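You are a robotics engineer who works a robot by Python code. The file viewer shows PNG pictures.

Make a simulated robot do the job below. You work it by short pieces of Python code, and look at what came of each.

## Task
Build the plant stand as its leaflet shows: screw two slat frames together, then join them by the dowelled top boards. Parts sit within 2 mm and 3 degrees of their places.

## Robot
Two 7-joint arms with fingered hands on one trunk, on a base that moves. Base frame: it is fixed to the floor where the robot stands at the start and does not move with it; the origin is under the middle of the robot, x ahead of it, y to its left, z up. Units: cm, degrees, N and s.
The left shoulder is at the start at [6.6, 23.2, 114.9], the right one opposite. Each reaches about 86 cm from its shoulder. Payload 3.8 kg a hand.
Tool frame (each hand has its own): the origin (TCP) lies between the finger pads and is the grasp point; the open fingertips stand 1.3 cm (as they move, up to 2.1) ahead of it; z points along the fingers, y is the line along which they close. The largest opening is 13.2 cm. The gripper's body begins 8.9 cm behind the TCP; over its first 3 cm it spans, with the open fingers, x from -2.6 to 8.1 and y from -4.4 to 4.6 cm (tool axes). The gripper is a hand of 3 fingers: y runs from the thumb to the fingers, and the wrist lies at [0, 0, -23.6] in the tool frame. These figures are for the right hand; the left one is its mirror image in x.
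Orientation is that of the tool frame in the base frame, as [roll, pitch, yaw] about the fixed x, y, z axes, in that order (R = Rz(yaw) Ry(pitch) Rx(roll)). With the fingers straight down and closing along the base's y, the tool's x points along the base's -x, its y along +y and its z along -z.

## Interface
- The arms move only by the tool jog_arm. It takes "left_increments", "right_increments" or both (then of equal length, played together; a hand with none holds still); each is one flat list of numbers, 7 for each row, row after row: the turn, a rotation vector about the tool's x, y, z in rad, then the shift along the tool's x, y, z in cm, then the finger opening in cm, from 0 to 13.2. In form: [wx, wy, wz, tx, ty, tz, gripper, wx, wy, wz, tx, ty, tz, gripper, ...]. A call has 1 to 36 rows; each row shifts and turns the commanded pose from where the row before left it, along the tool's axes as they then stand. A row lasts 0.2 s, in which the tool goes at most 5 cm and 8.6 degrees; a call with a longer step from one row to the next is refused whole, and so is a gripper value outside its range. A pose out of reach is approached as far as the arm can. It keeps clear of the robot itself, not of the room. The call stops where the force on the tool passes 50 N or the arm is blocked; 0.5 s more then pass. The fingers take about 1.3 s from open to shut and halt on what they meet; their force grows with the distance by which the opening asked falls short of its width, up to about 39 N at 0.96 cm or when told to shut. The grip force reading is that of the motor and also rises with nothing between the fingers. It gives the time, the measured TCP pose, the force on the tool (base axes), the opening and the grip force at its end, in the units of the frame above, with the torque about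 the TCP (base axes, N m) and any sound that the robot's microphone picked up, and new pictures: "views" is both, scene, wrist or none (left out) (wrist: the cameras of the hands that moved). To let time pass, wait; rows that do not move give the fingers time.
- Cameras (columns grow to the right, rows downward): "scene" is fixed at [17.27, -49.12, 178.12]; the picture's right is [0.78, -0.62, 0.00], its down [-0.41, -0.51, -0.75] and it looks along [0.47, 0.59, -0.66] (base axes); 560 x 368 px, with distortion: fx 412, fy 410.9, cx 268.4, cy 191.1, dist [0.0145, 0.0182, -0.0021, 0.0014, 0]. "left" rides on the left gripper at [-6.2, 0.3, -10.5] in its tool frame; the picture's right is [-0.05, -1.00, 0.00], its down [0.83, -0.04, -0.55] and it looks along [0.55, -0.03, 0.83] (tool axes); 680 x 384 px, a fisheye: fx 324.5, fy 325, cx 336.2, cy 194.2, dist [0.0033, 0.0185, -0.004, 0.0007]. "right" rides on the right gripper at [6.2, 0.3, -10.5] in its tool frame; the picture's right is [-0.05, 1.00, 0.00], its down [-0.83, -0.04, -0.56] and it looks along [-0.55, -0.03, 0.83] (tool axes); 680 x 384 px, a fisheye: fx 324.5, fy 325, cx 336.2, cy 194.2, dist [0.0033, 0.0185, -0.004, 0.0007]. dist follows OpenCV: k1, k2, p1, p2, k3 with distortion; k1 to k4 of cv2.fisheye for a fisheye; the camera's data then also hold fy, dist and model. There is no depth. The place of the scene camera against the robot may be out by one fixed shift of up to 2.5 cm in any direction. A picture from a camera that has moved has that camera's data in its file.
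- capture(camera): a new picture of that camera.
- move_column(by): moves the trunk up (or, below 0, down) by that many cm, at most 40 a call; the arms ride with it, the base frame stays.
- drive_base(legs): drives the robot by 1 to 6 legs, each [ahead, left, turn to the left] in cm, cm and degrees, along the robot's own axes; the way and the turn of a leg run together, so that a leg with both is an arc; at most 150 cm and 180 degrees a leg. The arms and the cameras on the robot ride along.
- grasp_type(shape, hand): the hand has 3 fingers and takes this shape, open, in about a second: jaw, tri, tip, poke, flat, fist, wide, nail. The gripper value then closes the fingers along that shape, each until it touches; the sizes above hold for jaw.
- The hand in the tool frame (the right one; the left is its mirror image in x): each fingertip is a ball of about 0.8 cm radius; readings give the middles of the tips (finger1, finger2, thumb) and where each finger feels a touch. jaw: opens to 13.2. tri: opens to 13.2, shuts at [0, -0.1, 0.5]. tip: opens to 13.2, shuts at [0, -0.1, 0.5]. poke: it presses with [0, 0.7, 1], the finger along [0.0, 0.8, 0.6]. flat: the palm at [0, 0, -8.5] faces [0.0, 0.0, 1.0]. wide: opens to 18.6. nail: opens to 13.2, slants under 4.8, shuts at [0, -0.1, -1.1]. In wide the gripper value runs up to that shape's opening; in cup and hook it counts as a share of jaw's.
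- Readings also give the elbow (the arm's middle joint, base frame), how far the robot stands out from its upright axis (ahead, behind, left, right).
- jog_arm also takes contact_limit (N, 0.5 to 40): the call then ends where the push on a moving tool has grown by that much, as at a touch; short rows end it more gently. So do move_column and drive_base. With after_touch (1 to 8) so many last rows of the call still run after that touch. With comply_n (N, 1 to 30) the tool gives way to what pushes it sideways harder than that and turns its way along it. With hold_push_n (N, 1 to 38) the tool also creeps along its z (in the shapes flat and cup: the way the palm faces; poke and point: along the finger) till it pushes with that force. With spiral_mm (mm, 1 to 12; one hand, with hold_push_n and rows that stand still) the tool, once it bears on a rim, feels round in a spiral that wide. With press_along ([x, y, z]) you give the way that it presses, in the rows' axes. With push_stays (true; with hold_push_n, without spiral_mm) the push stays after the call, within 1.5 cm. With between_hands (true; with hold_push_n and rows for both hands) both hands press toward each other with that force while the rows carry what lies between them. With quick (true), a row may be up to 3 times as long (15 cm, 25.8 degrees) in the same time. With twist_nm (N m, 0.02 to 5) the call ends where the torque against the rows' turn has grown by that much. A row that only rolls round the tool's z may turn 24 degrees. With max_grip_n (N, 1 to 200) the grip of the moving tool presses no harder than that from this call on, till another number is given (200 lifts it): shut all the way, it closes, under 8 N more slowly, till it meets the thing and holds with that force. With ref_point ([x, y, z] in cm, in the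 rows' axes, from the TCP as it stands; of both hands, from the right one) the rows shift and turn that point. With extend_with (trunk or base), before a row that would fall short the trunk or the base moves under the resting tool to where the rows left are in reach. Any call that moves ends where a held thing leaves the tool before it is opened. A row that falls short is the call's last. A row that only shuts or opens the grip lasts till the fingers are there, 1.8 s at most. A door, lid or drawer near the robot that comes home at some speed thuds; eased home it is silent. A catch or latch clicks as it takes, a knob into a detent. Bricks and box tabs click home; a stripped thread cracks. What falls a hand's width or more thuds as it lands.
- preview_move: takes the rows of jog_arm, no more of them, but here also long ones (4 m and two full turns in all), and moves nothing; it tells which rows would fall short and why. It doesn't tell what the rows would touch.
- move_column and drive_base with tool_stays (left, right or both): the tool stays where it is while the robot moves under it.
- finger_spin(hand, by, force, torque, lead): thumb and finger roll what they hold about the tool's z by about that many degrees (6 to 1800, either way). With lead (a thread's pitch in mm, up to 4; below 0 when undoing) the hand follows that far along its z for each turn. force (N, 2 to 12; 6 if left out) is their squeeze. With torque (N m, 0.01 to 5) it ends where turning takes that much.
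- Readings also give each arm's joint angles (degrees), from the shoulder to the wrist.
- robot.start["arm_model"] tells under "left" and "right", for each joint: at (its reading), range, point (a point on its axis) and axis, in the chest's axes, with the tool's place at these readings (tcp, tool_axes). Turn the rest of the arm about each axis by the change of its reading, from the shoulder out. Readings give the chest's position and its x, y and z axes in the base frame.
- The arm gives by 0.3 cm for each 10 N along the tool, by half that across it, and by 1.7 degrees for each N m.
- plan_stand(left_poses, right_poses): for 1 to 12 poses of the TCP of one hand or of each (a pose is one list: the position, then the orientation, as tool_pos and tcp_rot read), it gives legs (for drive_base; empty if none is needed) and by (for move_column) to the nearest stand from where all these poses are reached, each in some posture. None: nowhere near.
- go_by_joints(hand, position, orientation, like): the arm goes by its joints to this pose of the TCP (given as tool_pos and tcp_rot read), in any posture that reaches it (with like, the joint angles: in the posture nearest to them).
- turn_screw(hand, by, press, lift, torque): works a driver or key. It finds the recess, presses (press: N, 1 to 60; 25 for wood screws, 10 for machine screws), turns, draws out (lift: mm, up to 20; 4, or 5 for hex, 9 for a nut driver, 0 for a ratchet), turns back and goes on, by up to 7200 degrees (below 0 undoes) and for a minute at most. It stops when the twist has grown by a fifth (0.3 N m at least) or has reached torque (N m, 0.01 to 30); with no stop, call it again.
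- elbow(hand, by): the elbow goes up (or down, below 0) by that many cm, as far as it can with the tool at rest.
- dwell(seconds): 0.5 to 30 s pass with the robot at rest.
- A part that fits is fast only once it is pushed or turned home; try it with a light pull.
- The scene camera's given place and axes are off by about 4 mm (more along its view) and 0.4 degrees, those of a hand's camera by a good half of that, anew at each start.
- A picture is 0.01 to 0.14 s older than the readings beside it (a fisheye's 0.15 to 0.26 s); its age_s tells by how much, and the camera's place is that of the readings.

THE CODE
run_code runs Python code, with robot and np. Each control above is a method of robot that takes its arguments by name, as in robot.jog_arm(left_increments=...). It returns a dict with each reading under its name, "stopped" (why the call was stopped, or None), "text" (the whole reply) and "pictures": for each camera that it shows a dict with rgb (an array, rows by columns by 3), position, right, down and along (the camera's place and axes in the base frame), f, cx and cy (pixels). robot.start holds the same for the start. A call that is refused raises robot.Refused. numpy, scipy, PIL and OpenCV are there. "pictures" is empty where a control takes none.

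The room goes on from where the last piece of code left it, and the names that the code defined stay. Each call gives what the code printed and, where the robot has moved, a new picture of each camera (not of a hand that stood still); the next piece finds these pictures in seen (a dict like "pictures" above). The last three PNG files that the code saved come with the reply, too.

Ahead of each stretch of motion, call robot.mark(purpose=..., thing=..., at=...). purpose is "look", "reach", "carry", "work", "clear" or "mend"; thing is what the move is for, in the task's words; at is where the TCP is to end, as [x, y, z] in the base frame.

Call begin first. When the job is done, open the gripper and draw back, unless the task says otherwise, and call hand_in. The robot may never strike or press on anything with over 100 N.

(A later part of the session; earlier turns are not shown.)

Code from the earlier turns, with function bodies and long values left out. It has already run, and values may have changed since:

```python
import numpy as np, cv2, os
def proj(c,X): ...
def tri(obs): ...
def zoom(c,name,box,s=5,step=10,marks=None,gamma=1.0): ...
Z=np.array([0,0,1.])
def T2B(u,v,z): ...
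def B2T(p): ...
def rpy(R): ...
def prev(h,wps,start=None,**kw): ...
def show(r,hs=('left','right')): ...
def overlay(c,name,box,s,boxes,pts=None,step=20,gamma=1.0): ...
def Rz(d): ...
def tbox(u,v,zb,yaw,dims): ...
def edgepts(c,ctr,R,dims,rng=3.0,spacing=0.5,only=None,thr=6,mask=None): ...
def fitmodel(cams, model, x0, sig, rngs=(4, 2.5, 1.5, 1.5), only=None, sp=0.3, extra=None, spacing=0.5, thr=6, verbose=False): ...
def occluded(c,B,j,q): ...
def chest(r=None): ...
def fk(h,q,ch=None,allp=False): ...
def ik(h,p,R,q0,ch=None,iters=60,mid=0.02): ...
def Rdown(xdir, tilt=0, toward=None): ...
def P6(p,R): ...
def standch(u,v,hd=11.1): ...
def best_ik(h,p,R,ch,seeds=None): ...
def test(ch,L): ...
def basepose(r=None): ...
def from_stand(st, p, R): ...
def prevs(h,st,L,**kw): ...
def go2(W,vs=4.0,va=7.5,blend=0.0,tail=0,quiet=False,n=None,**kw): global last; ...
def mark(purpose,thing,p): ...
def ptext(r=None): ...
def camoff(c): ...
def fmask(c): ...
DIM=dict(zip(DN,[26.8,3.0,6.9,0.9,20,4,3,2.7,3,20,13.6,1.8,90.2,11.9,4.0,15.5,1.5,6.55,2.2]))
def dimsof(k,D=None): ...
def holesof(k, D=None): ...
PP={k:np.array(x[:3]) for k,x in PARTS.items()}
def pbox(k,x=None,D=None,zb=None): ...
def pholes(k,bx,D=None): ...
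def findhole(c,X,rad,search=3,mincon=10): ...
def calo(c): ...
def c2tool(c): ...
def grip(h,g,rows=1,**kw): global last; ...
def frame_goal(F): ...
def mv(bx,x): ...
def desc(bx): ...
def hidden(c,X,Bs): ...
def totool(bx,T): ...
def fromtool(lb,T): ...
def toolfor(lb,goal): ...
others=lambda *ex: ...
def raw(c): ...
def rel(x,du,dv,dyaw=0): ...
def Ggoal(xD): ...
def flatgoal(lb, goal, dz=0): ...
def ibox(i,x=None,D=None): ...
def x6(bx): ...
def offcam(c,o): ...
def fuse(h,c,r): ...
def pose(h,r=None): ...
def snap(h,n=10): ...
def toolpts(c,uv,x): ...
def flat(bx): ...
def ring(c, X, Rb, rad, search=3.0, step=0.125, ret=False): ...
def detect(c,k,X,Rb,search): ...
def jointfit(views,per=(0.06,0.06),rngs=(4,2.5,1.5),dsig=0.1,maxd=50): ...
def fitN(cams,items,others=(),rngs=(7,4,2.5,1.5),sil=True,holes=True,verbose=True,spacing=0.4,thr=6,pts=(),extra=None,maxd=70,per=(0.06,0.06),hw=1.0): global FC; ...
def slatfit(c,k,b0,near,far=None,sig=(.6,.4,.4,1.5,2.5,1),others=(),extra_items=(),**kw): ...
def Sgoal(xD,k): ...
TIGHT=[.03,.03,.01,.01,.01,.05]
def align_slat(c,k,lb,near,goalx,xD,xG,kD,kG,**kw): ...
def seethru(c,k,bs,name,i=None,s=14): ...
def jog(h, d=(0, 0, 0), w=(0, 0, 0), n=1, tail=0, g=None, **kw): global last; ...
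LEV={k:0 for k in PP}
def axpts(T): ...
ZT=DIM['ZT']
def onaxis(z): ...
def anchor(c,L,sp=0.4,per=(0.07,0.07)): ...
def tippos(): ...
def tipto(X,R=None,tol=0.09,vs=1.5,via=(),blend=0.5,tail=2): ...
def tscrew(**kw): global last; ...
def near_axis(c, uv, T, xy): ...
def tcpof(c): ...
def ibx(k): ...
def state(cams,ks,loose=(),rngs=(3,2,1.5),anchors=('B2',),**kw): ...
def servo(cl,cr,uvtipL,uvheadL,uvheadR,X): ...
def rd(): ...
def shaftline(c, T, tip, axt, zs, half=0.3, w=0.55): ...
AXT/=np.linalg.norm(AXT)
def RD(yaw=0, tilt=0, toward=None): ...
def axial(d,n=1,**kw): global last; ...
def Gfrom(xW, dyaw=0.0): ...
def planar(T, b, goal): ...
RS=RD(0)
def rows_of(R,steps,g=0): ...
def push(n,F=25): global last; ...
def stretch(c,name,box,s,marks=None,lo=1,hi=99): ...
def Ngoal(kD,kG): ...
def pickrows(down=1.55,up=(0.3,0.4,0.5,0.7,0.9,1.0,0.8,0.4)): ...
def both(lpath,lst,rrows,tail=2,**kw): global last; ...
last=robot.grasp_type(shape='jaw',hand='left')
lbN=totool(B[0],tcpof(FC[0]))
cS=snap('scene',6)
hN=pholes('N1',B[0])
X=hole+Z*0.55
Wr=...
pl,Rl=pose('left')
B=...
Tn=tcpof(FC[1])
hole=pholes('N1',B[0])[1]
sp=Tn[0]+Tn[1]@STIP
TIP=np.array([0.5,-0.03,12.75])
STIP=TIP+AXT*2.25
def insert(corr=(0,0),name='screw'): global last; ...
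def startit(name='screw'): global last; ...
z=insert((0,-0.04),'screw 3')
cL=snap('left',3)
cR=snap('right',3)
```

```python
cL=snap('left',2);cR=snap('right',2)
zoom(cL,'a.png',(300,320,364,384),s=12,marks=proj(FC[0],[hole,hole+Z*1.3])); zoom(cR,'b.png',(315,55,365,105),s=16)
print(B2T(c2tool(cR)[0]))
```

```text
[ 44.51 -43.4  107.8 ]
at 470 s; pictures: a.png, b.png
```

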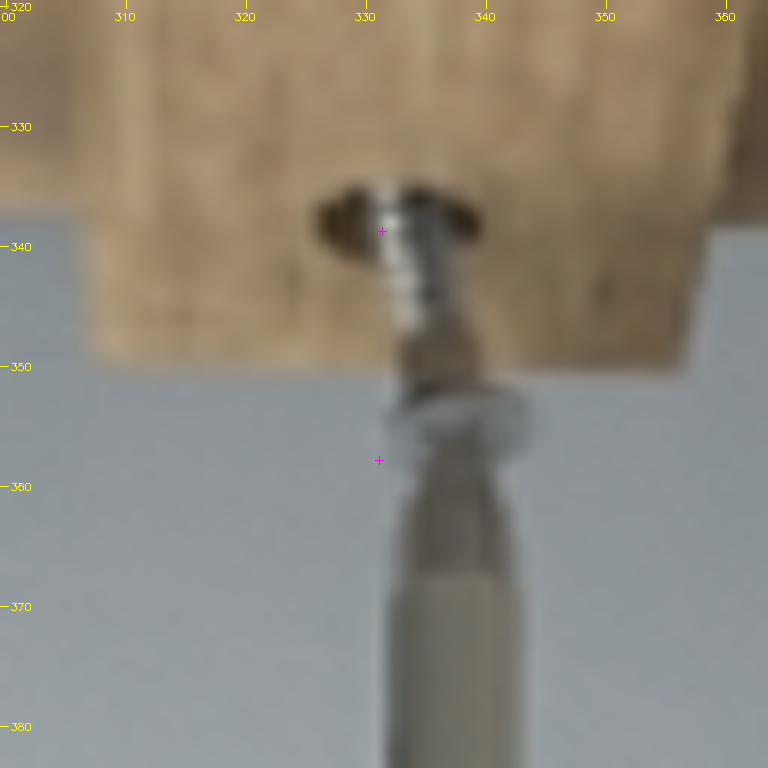

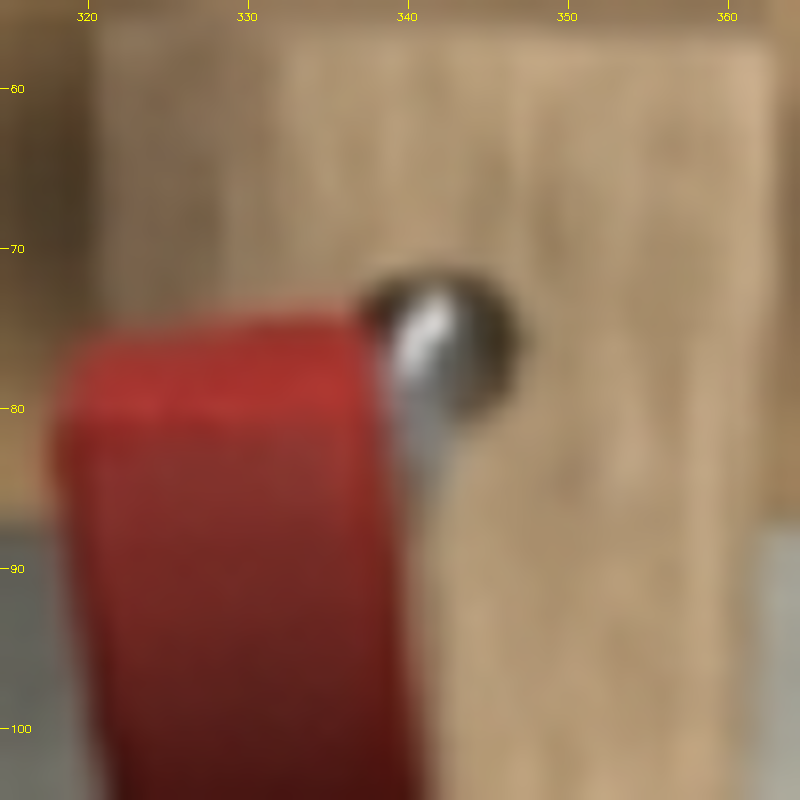

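```python
p,R=pose('right'); mark('mend','screw 3 (ease off, stand it upright)',p)
last=robot.jog_arm(right_increments=rows_of(R,[(0,0,0.35),(-0.08,-0.05,0.25),(-0.07,-0.05,0.15),(0,0,0),(0,0,0)])); rd()
cL=snap('left',3);cR=snap('right',3)
zoom(cL,'a.png',(300,320,364,384),s=12,marks=proj(FC[0],[hole,hole+Z*1.3])); zoom(cR,'b.png',(315,55,365,105),s=16)
print(B2T(c2tool(cR)[0]))
```

```text
t 471.6 z 107.62 F [-0.3, -1.0, -3.2] M [0.03, -0.02, -0.04] None None []
[ 44.21 -43.68 107.62]
at 472 s; pictures: scene, a.png, b.png
```

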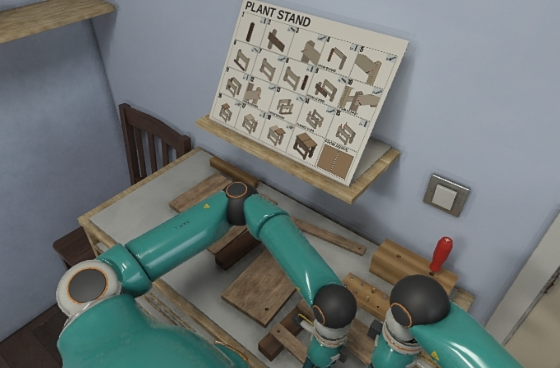

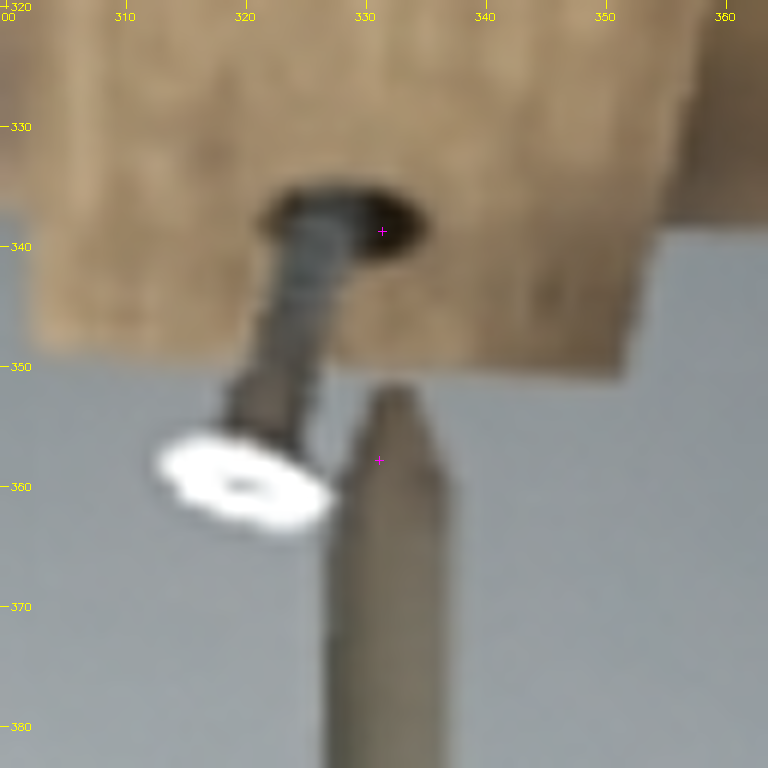

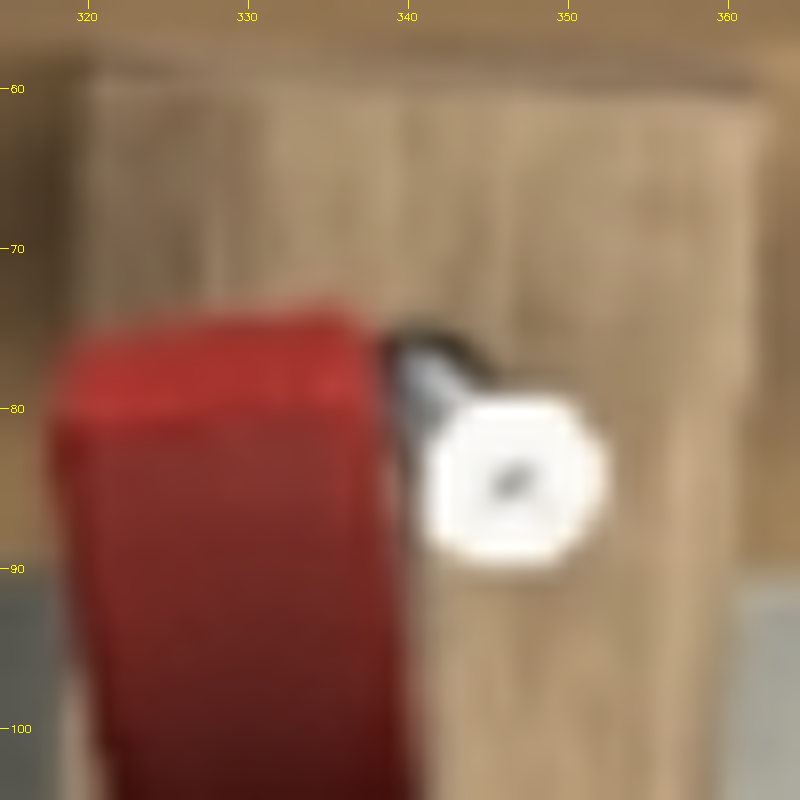

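```python
cL=snap('left',8);cR=snap('right',8);cS=snap('scene',6)
B=fitN([cL,cR,cS],[('N1*',ibx('N1'),[.15,.1,.03,.2,.2,.8]),('W2*',ibx('W2'),[.08,.08,.01,.01,.01,.3]),('G1*',ibx('G1'),[.08,.08,.02,.02,.02,.3]),('D2*',ibx('D2'),[.08,.08,.02,.02,.02,.3]),('B2',ibx('B2'),TIGHT)],rngs=(6,4,2,1.5))
hN=pholes('N1',B[0]); print('hole-pilot D',B2T(hN[0]-pholes('D2',B[3])[1]),'G',B2T(hN[1]-pholes('G1',B[2])[1]))
Xh,e=tri([(FC[0],(319.9,359.7)),(FC[1],(346.7,84.6))]); print('head',B2T(Xh),e,'hole',B2T(hN[1]),'pilot',B2T(pholes('G1',B[2])[1]))
Tn=tcpof(FC[1]); print('tip model',B2T(Tn[0]+Tn[1]@TIP))
print('tip seen',near_axis(FC[0],(332.3,351.3),Tn,None))
zoom(cL,'a.png',(300,320,364,384),s=12,marks=proj(FC[0],[hN[1],Tn[0]+Tn[1]@TIP])); overlay(FC[0],'b.png',(0,0,680,384),2,B)
show(last)
```

```text
fit n 568 med 0.16 inl 0.9 holes [[0.1, -0.1]] cam [-0.09 -0.02 -0.01 -0.01  0.03 -0.   -0.04  0.03 -0.01 -0.01  0.   -0.05 -0.01 -0.   -0.    0.   -0.01 -0.  ]
  N1* ctr [ 45.15 -31.79  93.62] rpy [-0.01  0.06 85.2 ] moved [ 0.11  0.01  0.   -0.06 -0.   -1.43]
  W2* ctr [ 56.44 -32.44  93.62] rpy [ -0.    0.  -93.8] moved [-0.05 -0.03 -0.    0.    0.   -0.41]
  G1* ctr [ 49.66 -44.15  91.68] rpy [ 0.    0.   -3.15] moved [-0.11 -0.04  0.    0.    0.   -0.24]
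  D2* ctr [ 51.18 -20.75  91.69] rpy [ 0.    0.   -3.15] moved [ 0.02 -0.05 -0.    0.    0.   -0.15]
  B2 ctr [55.79 -8.53 91.08] rpy [-0.    0.    4.06] moved [ 0.04 -0.    0.   -0.    0.   -0.  ]
hole-pilot D [ 0.38 -0.03  0.87] G [-0.06  0.11  0.94]
head [ 43.71 -43.64  95.51] [0.02, 0.02] hole [ 44.17 -43.54  94.08] pilot [ 44.23 -43.66  93.14]
tip model [ 44.36 -43.74  94.89]
tip seen [ 0.5  -0.09 12.75]
left T [ 45.04 -32.72  93.87] rot [179.9, -0.2, -82.7] F [-0.8, -0.3, 0.5] w 2.59 gf 17.6 J [116.5, 19.5, -74.2, 104.6, -83.7, 88.0, 106.2]
right T [ 44.26 -43.71 107.62] rot [-179.6, 1.9, -78.8] F [-0.3, -1.0, -3.2] w 3.89 gf 39.3 J [118.8, 93.2, -62.5, 136.2, -54.7, 95.3, 73.9]
at 472 s; pictures: a.png, b.png
```

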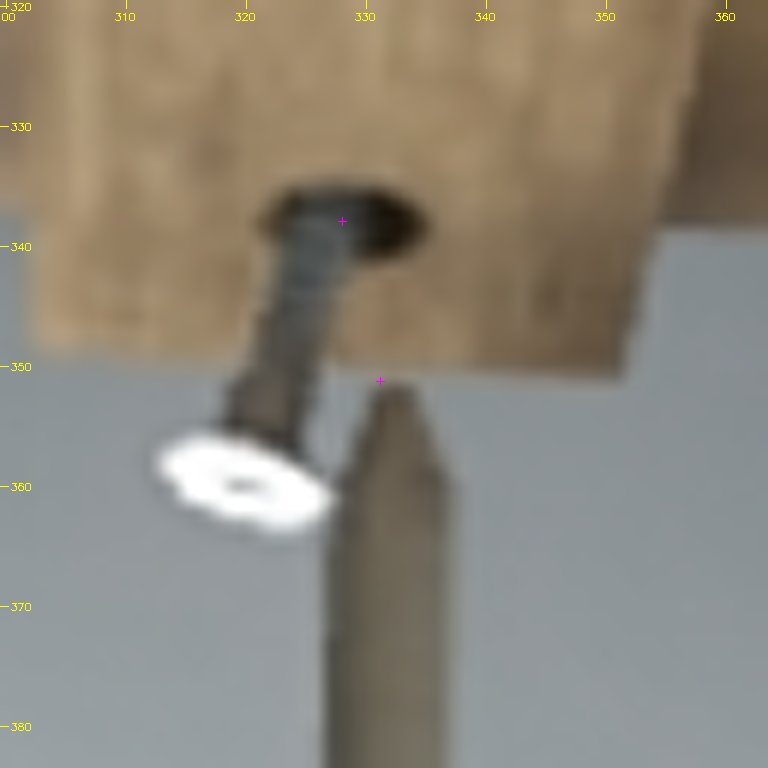

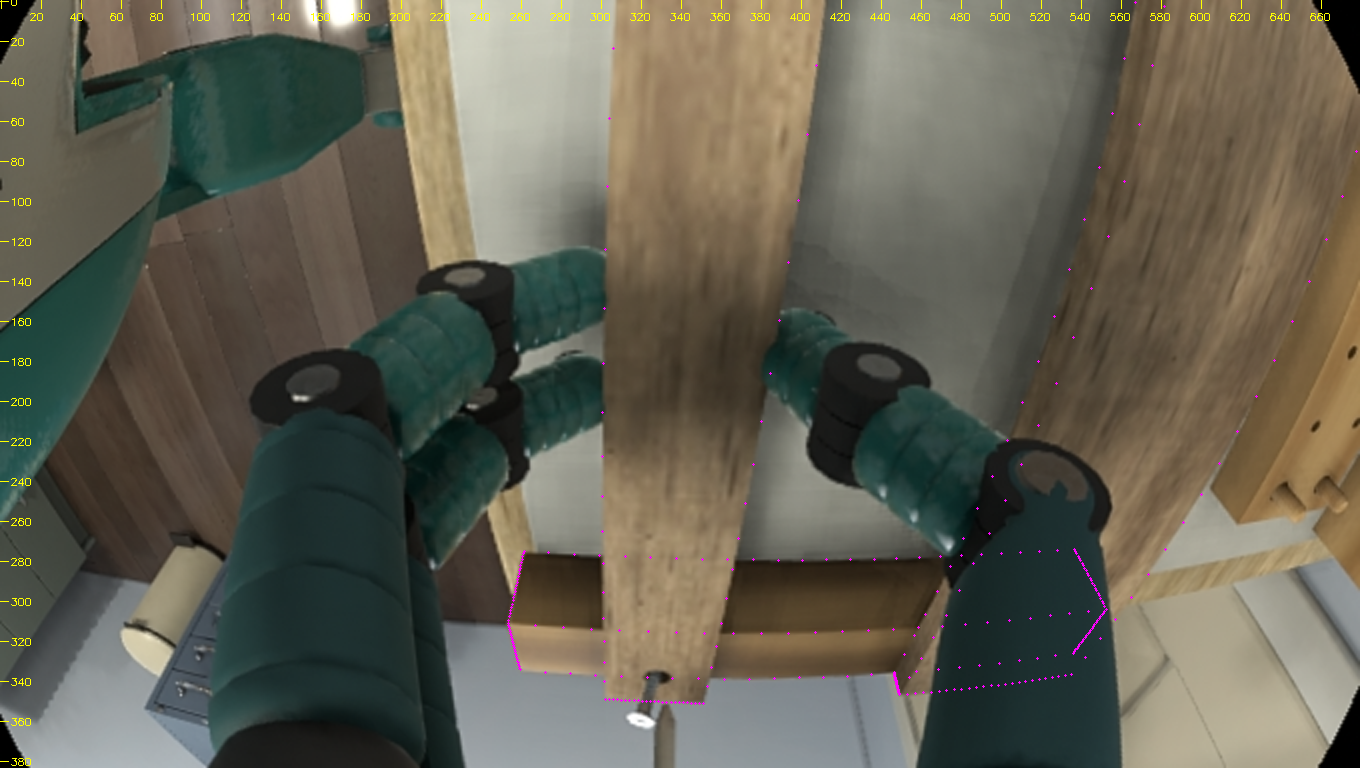

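```python
TIP=np.array([0.5,-0.08,12.75]); STIP=TIP+AXT*2.25
p,R=pose('right'); mark('mend','screw 3 (set the bit again)',p+Z*1.2)
last=robot.jog_arm(right_increments=rows_of(R,[(0.05,0,0.4),(0,0,0.5),(-0.15,0.05,0.3),(0,0,0),(0,0,0)])); rd()
cL=snap('left',6);cR=snap('right',6)
B=fitN([cL,cR,cS],[('N1*',B[0],[.15,.1,.03,.2,.2,.8])]+[(k+'*',b,TIGHT) for k,b in zip(('W2','G1','D2','B2'),B[1:])],rngs=(4,2,1.5))
hN=pholes('N1',B[0]); print('hole-pilot D',B2T(hN[0]-pholes('D2',B[3])[1]),'G',B2T(hN[1]-pholes('G1',B[2])[1]))
Tn=tcpof(FC[1]); tp=Tn[0]+Tn[1]@TIP; print('tip',B2T(tp))
zoom(cL,'a.png',(300,320,364,384),s=12,marks=proj(FC[0],[hN[1],tp])); zoom(cR,'b.png',(315,55,365,105),s=16,marks=proj(FC[1],[hN[1],tp]))
```

```text
t 472.7 z 108.88 F [-0.5, -0.2, -3.0] M [-0.03, 0.02, 0.0] None None []
fit n 576 med 0.18 inl 0.91 holes [] cam [-0.08 -0.02 -0.02 -0.   -0.01  0.03 -0.01  0.02  0.   -0.01  0.03 -0.05 -0.01 -0.   -0.    0.   -0.01  0.  ]
  N1* ctr [ 45.17 -31.79  93.63] rpy [-0.01  0.06 85.65] moved [ 0.01 -0.    0.01 -0.   -0.01  0.45]
  W2* ctr [ 56.44 -32.45  93.62] rpy [ -0.    0.  -93.8] moved [ 0.01 -0.01 -0.   -0.    0.    0.01]
  G1* ctr [ 49.66 -44.15  91.68] rpy [ 0.    0.   -3.15] moved [-0.01  0.    0.    0.    0.    0.  ]
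  D2* ctr [ 51.18 -20.75  91.69] rpy [ 0.    0.   -3.16] moved [ 0. -0. -0.  0.  0. -0.]
  B2* ctr [55.82 -8.53 91.08] rpy [-0.    0.    4.06] moved [ 0.02 -0.01  0.   -0.   -0.   -0.  ]
hole-pilot D [ 0.3  -0.02  0.88] G [0.06 0.1  0.94]
tip [ 44.28 -43.64  96.08]
at 473 s; pictures: scene, right, a.png, b.png
```

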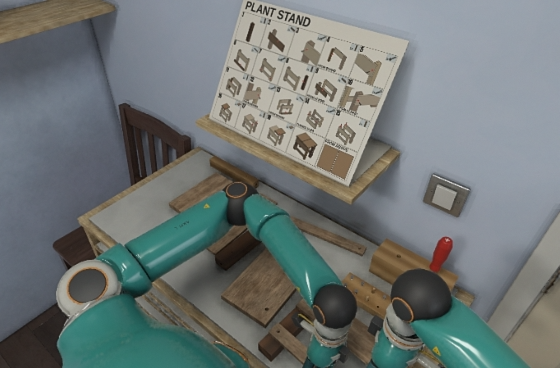

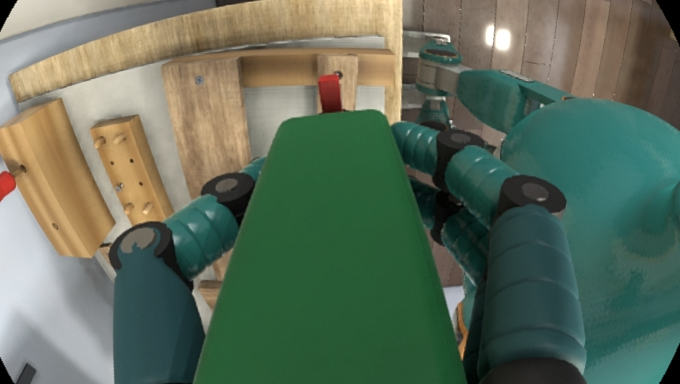

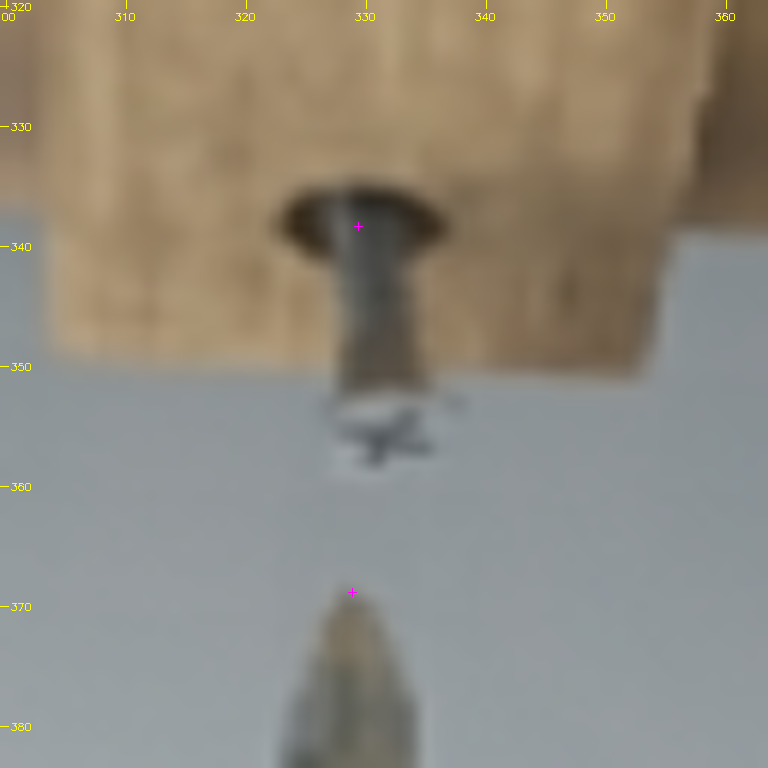

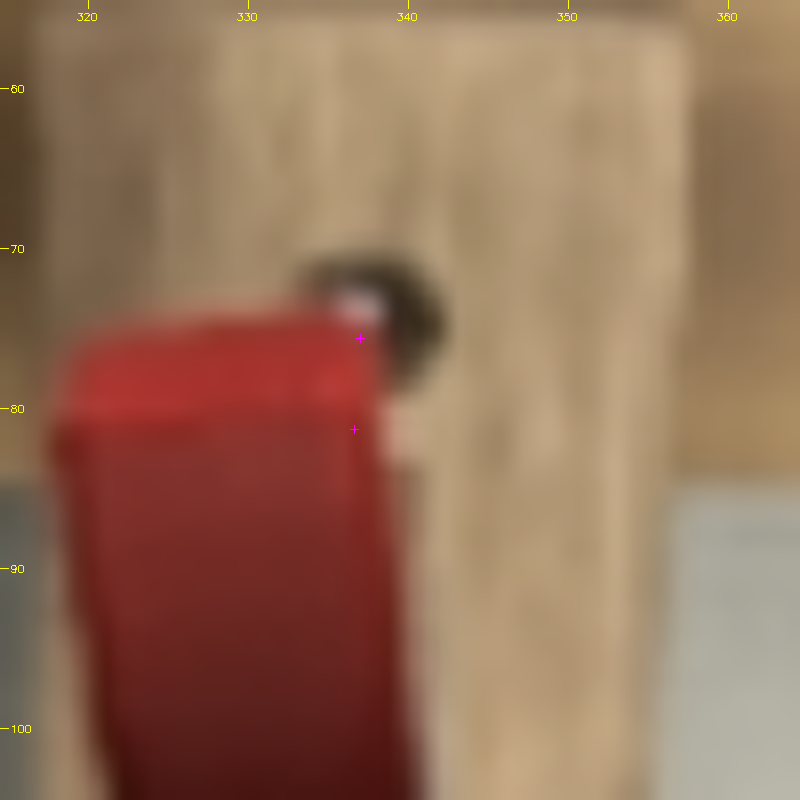

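```python
for k,b in zip(('N1','W2','G1','D2'),B): PP[k]=flat(b)
pl,Rl=pose('left'); mark('mend','narrow slat (back over the pilots)',pl)
jog('left',(-0.19,-0.08,-0.08),(0,0,0.62),n=2,tail=2)
cL=snap('left',6);cR=snap('right',6);cS=snap('scene',6)
B=fitN([cL,cR,cS],[('N1*',pbox('N1',rel(PP['N1'],-0.07,0.17,0.58),zb=ZT+DIM['tD']),[.15,.1,.03,.2,.2,.8])]+[(k+'*',b,[.04,.04,.01,.01,.01,.1]) for k,b in zip(('W2','G1','D2','B2'),B[1:])],rngs=(4,2,1.5))
hN=pholes('N1',B[0]); pil=pholes('G1',B[2])[1]; print('hole-pilot D',B2T(hN[0]-pholes('D2',B[3])[1]),'G',B2T(hN[1]-pil))
Tn=tcpof(FC[1]); tp=Tn[0]+Tn[1]@TIP; print('tip',B2T(tp),'pilot',B2T(pil))
zoom(cL,'a.png',(300,320,364,384),s=12,marks=proj(FC[0],[hN[1],tp,pil+Z*2.2])); zoom(cR,'b.png',(315,55,365,105),s=16,marks=proj(FC[1],[hN[1],tp]))
```

```text
left T [ 44.89 -32.86  93.93] rot [179.9, -0.1, -81.8] F [0.1, 0.0, 2.8] w 2.59 gf 18.2 J [116.6, 19.2, -74.2, 104.5, -83.7, 88.0, 107.3]
fit n 578 med 0.16 inl 0.93 holes [] cam [-0.07 -0.04 -0.01  0.01 -0.02  0.04 -0.02  0.02 -0.   -0.01  0.02 -0.05 -0.01 -0.01  0.    0.01 -0.01  0.  ]
  N1* ctr [ 44.99 -31.88  93.63] rpy [-0.01  0.06 86.4 ] moved [-0.   -0.04  0.01 -0.06 -0.01  0.17]
  W2* ctr [ 56.45 -32.47  93.61] rpy [ -0.     0.   -93.79] moved [ 0.   -0.02 -0.   -0.   -0.    0.01]
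  G1* ctr [ 49.65 -44.15  91.68] rpy [ 0.    0.   -3.12] moved [-0.01 -0.   -0.    0.    0.    0.03]
  D2* ctr [ 51.19 -20.76  91.69] rpy [ 0.    0.   -3.17] moved [ 0.01 -0.01 -0.    0.    0.   -0.01]
  B2* ctr [55.84 -8.53 91.08] rpy [-0.    0.    4.06] moved [ 0.02 -0.    0.    0.    0.   -0.01]
hole-pilot D [-0.04 -0.1   0.88] G [0.04 0.   0.94]
tip [ 44.28 -43.65  96.06] pilot [ 44.21 -43.66  93.14]
at 474 s; pictures: scene, a.png, b.png
```

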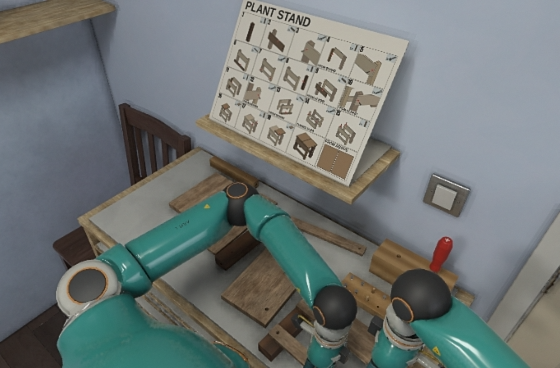

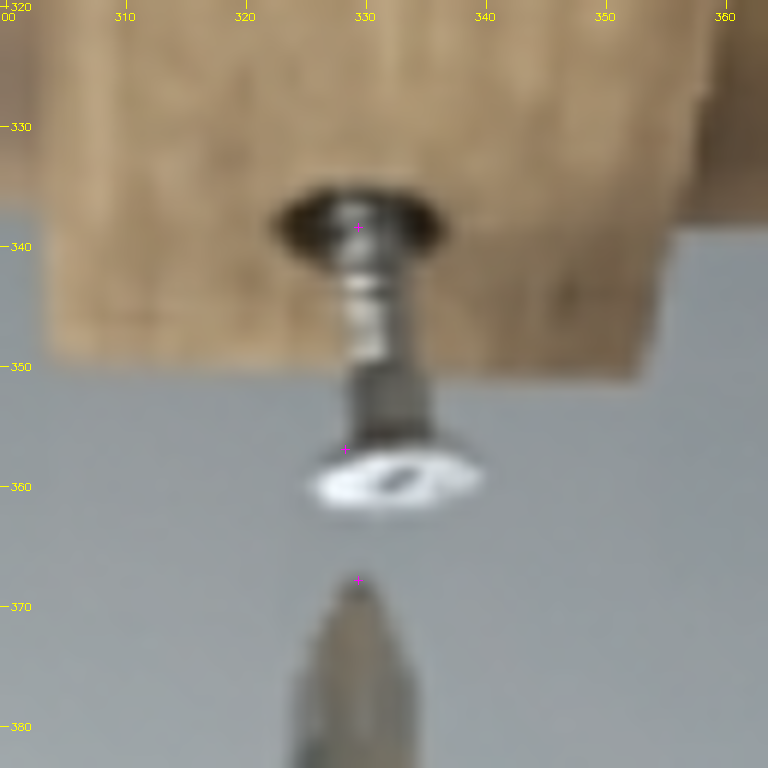

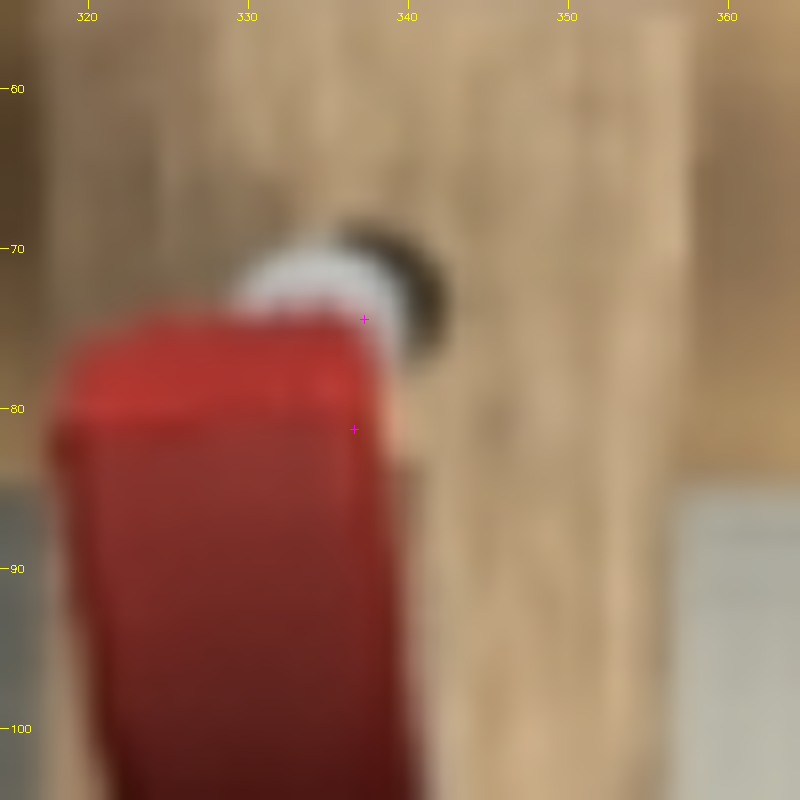

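```python
Xh,e=tri([(FC[0],(332.7,359.4)),(FC[1],(334.3,75.2))]); print('head',B2T(Xh),e)
d=B2T(Xh-tp); print(d)
p,R=pose('right'); mark('mend','screw 3 (set the bit again)',p+T2B(d[0],d[1],-1))
last=robot.jog_arm(right_increments=rows_of(R,[(d[0]*.6,d[1]*.6,-0.15),(d[0]*.4,d[1]*.4,-0.15),(0,0,-0.15)]+[(0,0,-0.12)]*7),contact_limit=2.5); rd()
cL=snap('left',3);cR=snap('right',3); print(B2T(tippos()))
zoom(cL,'a.png',(300,320,364,384),s=12,marks=proj(FC[0],[hN[1],pil+Z*2.2])); zoom(cR,'b.png',(315,55,365,105),s=16)
```

```text
head [ 44.45 -43.94  95.36] [0.01, 0.01]
[ 0.17 -0.29 -0.7 ]
t 475.6 z 108.05 F [0.3, -0.2, -3.4] M [-0.02, 0.0, 0.02] None stopped in row 8 (right hand): the force on the tool changed by as much as was asked; the commanded pose now lies on the row's line, as far along as the tool got []
[ 44.48 -44.07  95.31]
at 476 s; pictures: scene, right, a.png, b.png
```

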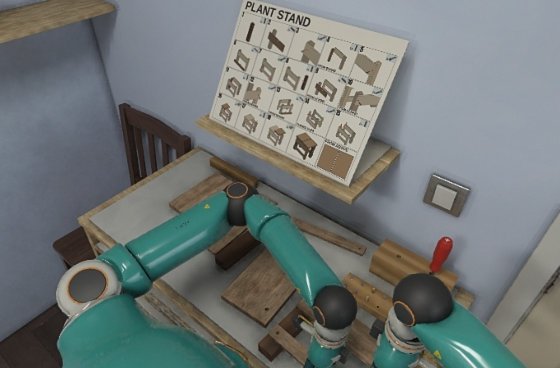

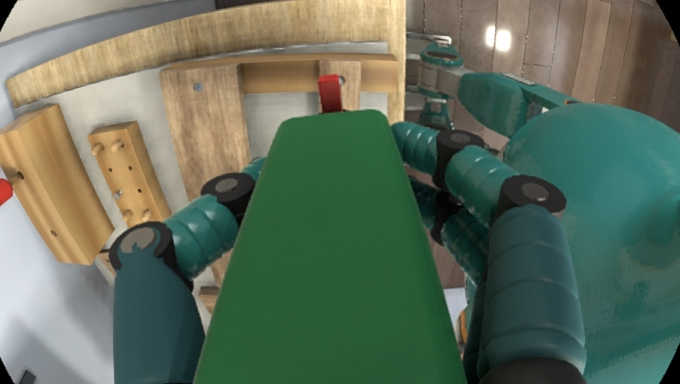

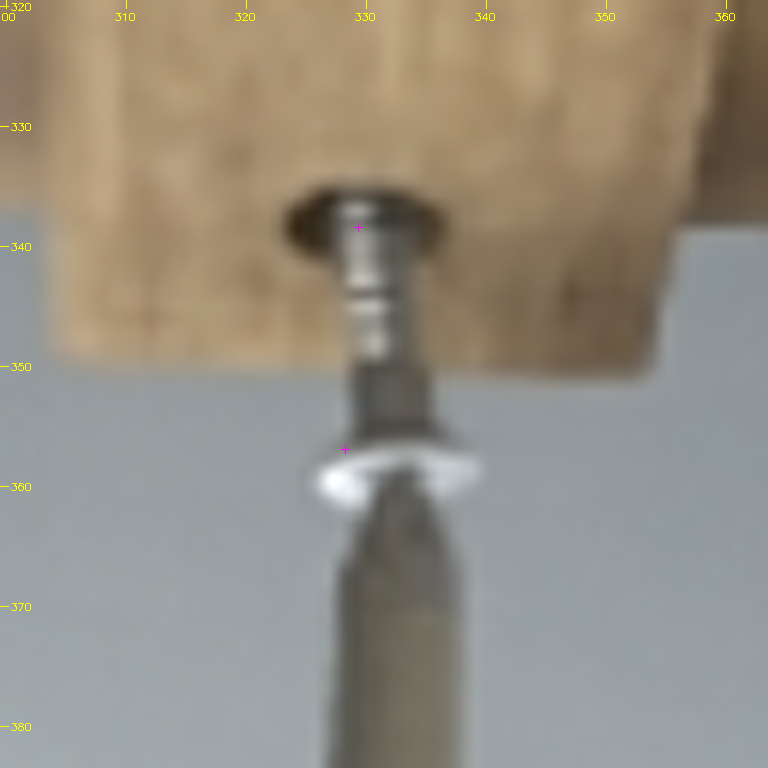

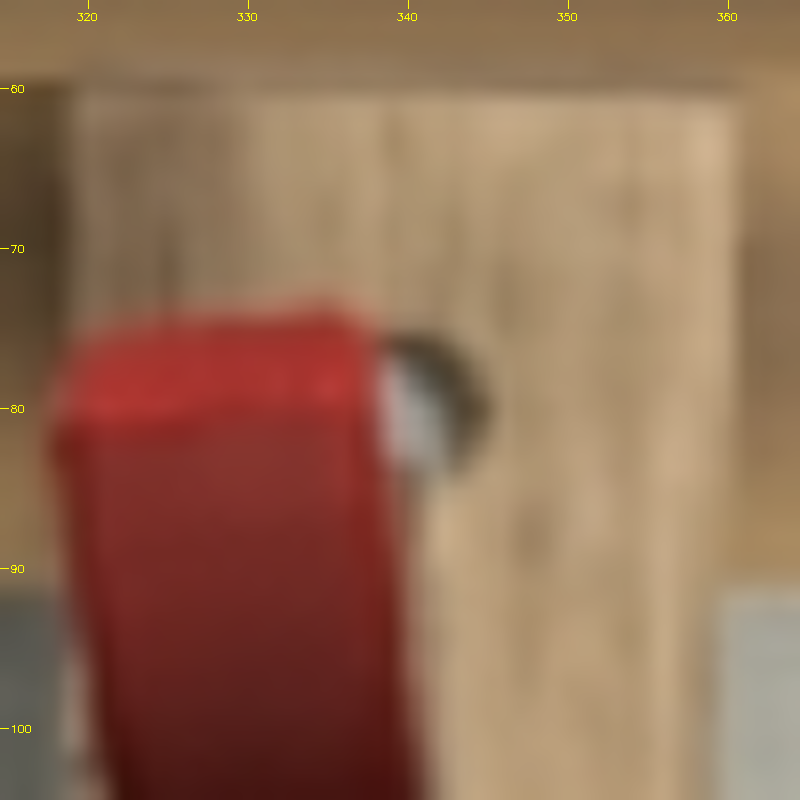

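```python
p,R=pose('right'); mark('mend','screw 3 (stand it upright)',p+T2B(-0.24,0.3,0))
last=robot.jog_arm(right_increments=rows_of(R,[(0,0,-0.15),(0,0,0),(-0.08,0.11,0),(-0.08,0.11,0),(-0.08,0.11,0),(0,0,0),(0,0,0)]),hold_push_n=4); rd()
cL=snap('left',3);cR=snap('right',3); print(B2T(tippos()))
zoom(cL,'a.png',(300,320,364,384),s=12,marks=proj(FC[0],[hN[1],pil+Z*2.2])); zoom(cR,'b.png',(315,55,365,105),s=16)
```

```text
t 477.3 z 107.81 F [0.5, 0.8, 0.3] M [0.01, -0.02, -0.01] None None []
[ 44.19 -43.66  95.02]
at 477 s; pictures: scene, right, a.png, b.png
```

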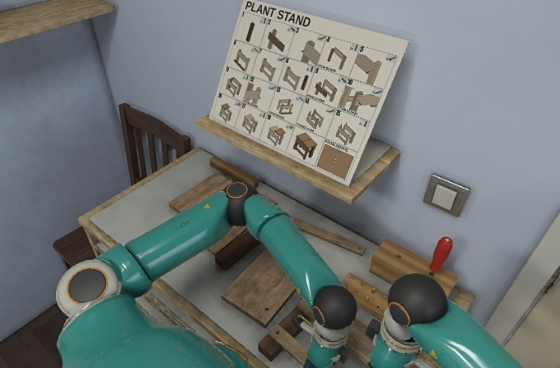

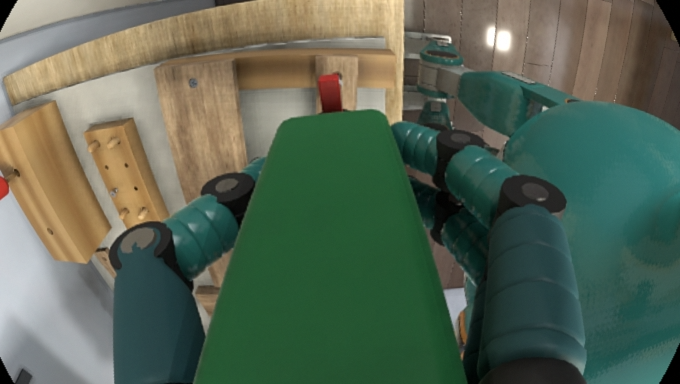

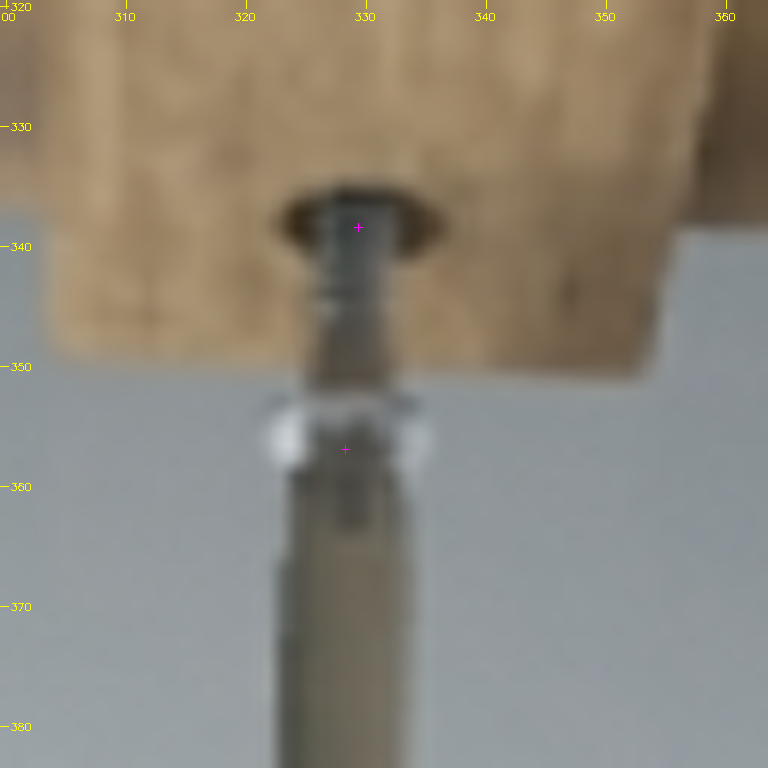

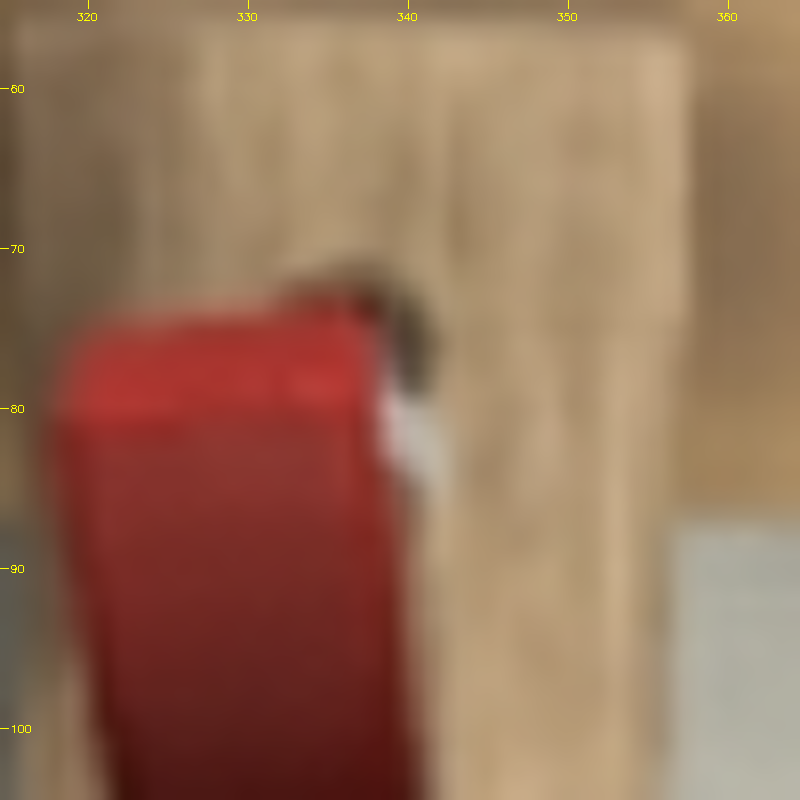

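```python
p,R=pose('right'); mark('work','screw 3 (start its thread)',p-Z*0.4)
last=robot.jog_arm(right_increments=rows_of(R,[(0,-0.1,0)]+[(0,0,0)]*11),hold_push_n=11,press_along=[float(a) for a in AXT]); rd()
cL=snap('left',2);cR=snap('right',2); print(B2T(tippos()))
zoom(cL,'a.png',(300,320,364,384),s=12,marks=proj(FC[0],[hN[1],pil+Z*2.2])); zoom(cR,'b.png',(315,55,365,105),s=16)
```

```text
t 479.8 z 107.78 F [-0.1, -0.6, 7.9] M [-0.03, 0.03, 0.08] None None []
[ 44.15 -43.68  94.99]
at 481 s; pictures: scene, a.png, b.png
```

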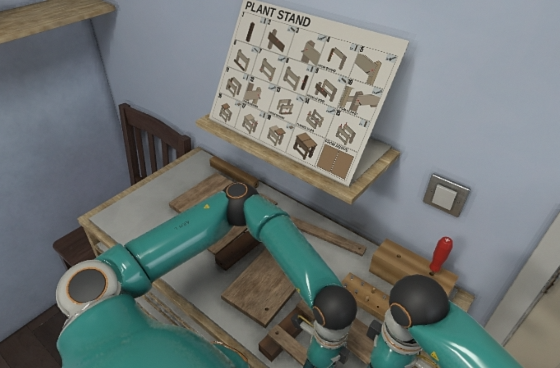

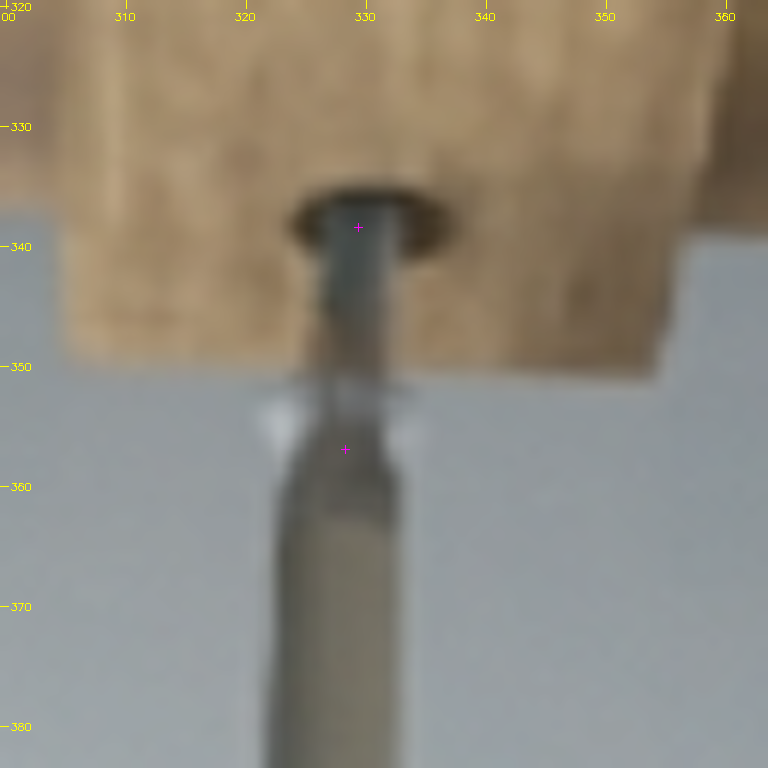

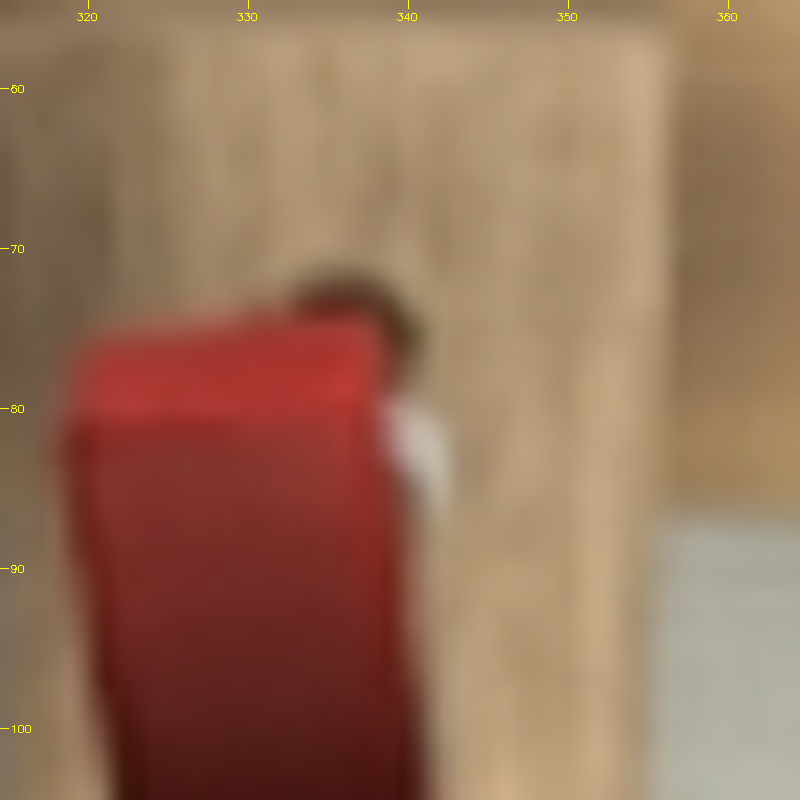

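```python
p,R=pose('right')
last=robot.jog_arm(right_increments=rows_of(R,[(0.04,-0.12,0),(0.04,-0.12,0)]+[(0,0,0)]*7),hold_push_n=11,press_along=[float(a) for a in AXT]); rd()
cL=snap('left',2);cR=snap('right',2); print(B2T(tippos()))
zoom(cL,'a.png',(300,320,364,384),s=12,marks=proj(FC[0],[hN[1],pil+Z*2.2])); zoom(cR,'b.png',(315,55,365,105),s=16)
```

```text
t 484.6 z 108.05 F [-1.6, 1.6, 7.1] M [0.21, 0.13, 0.01] None None []
[ 44.15 -43.64  95.25]
at 485 s; pictures: scene, a.png, b.png
```

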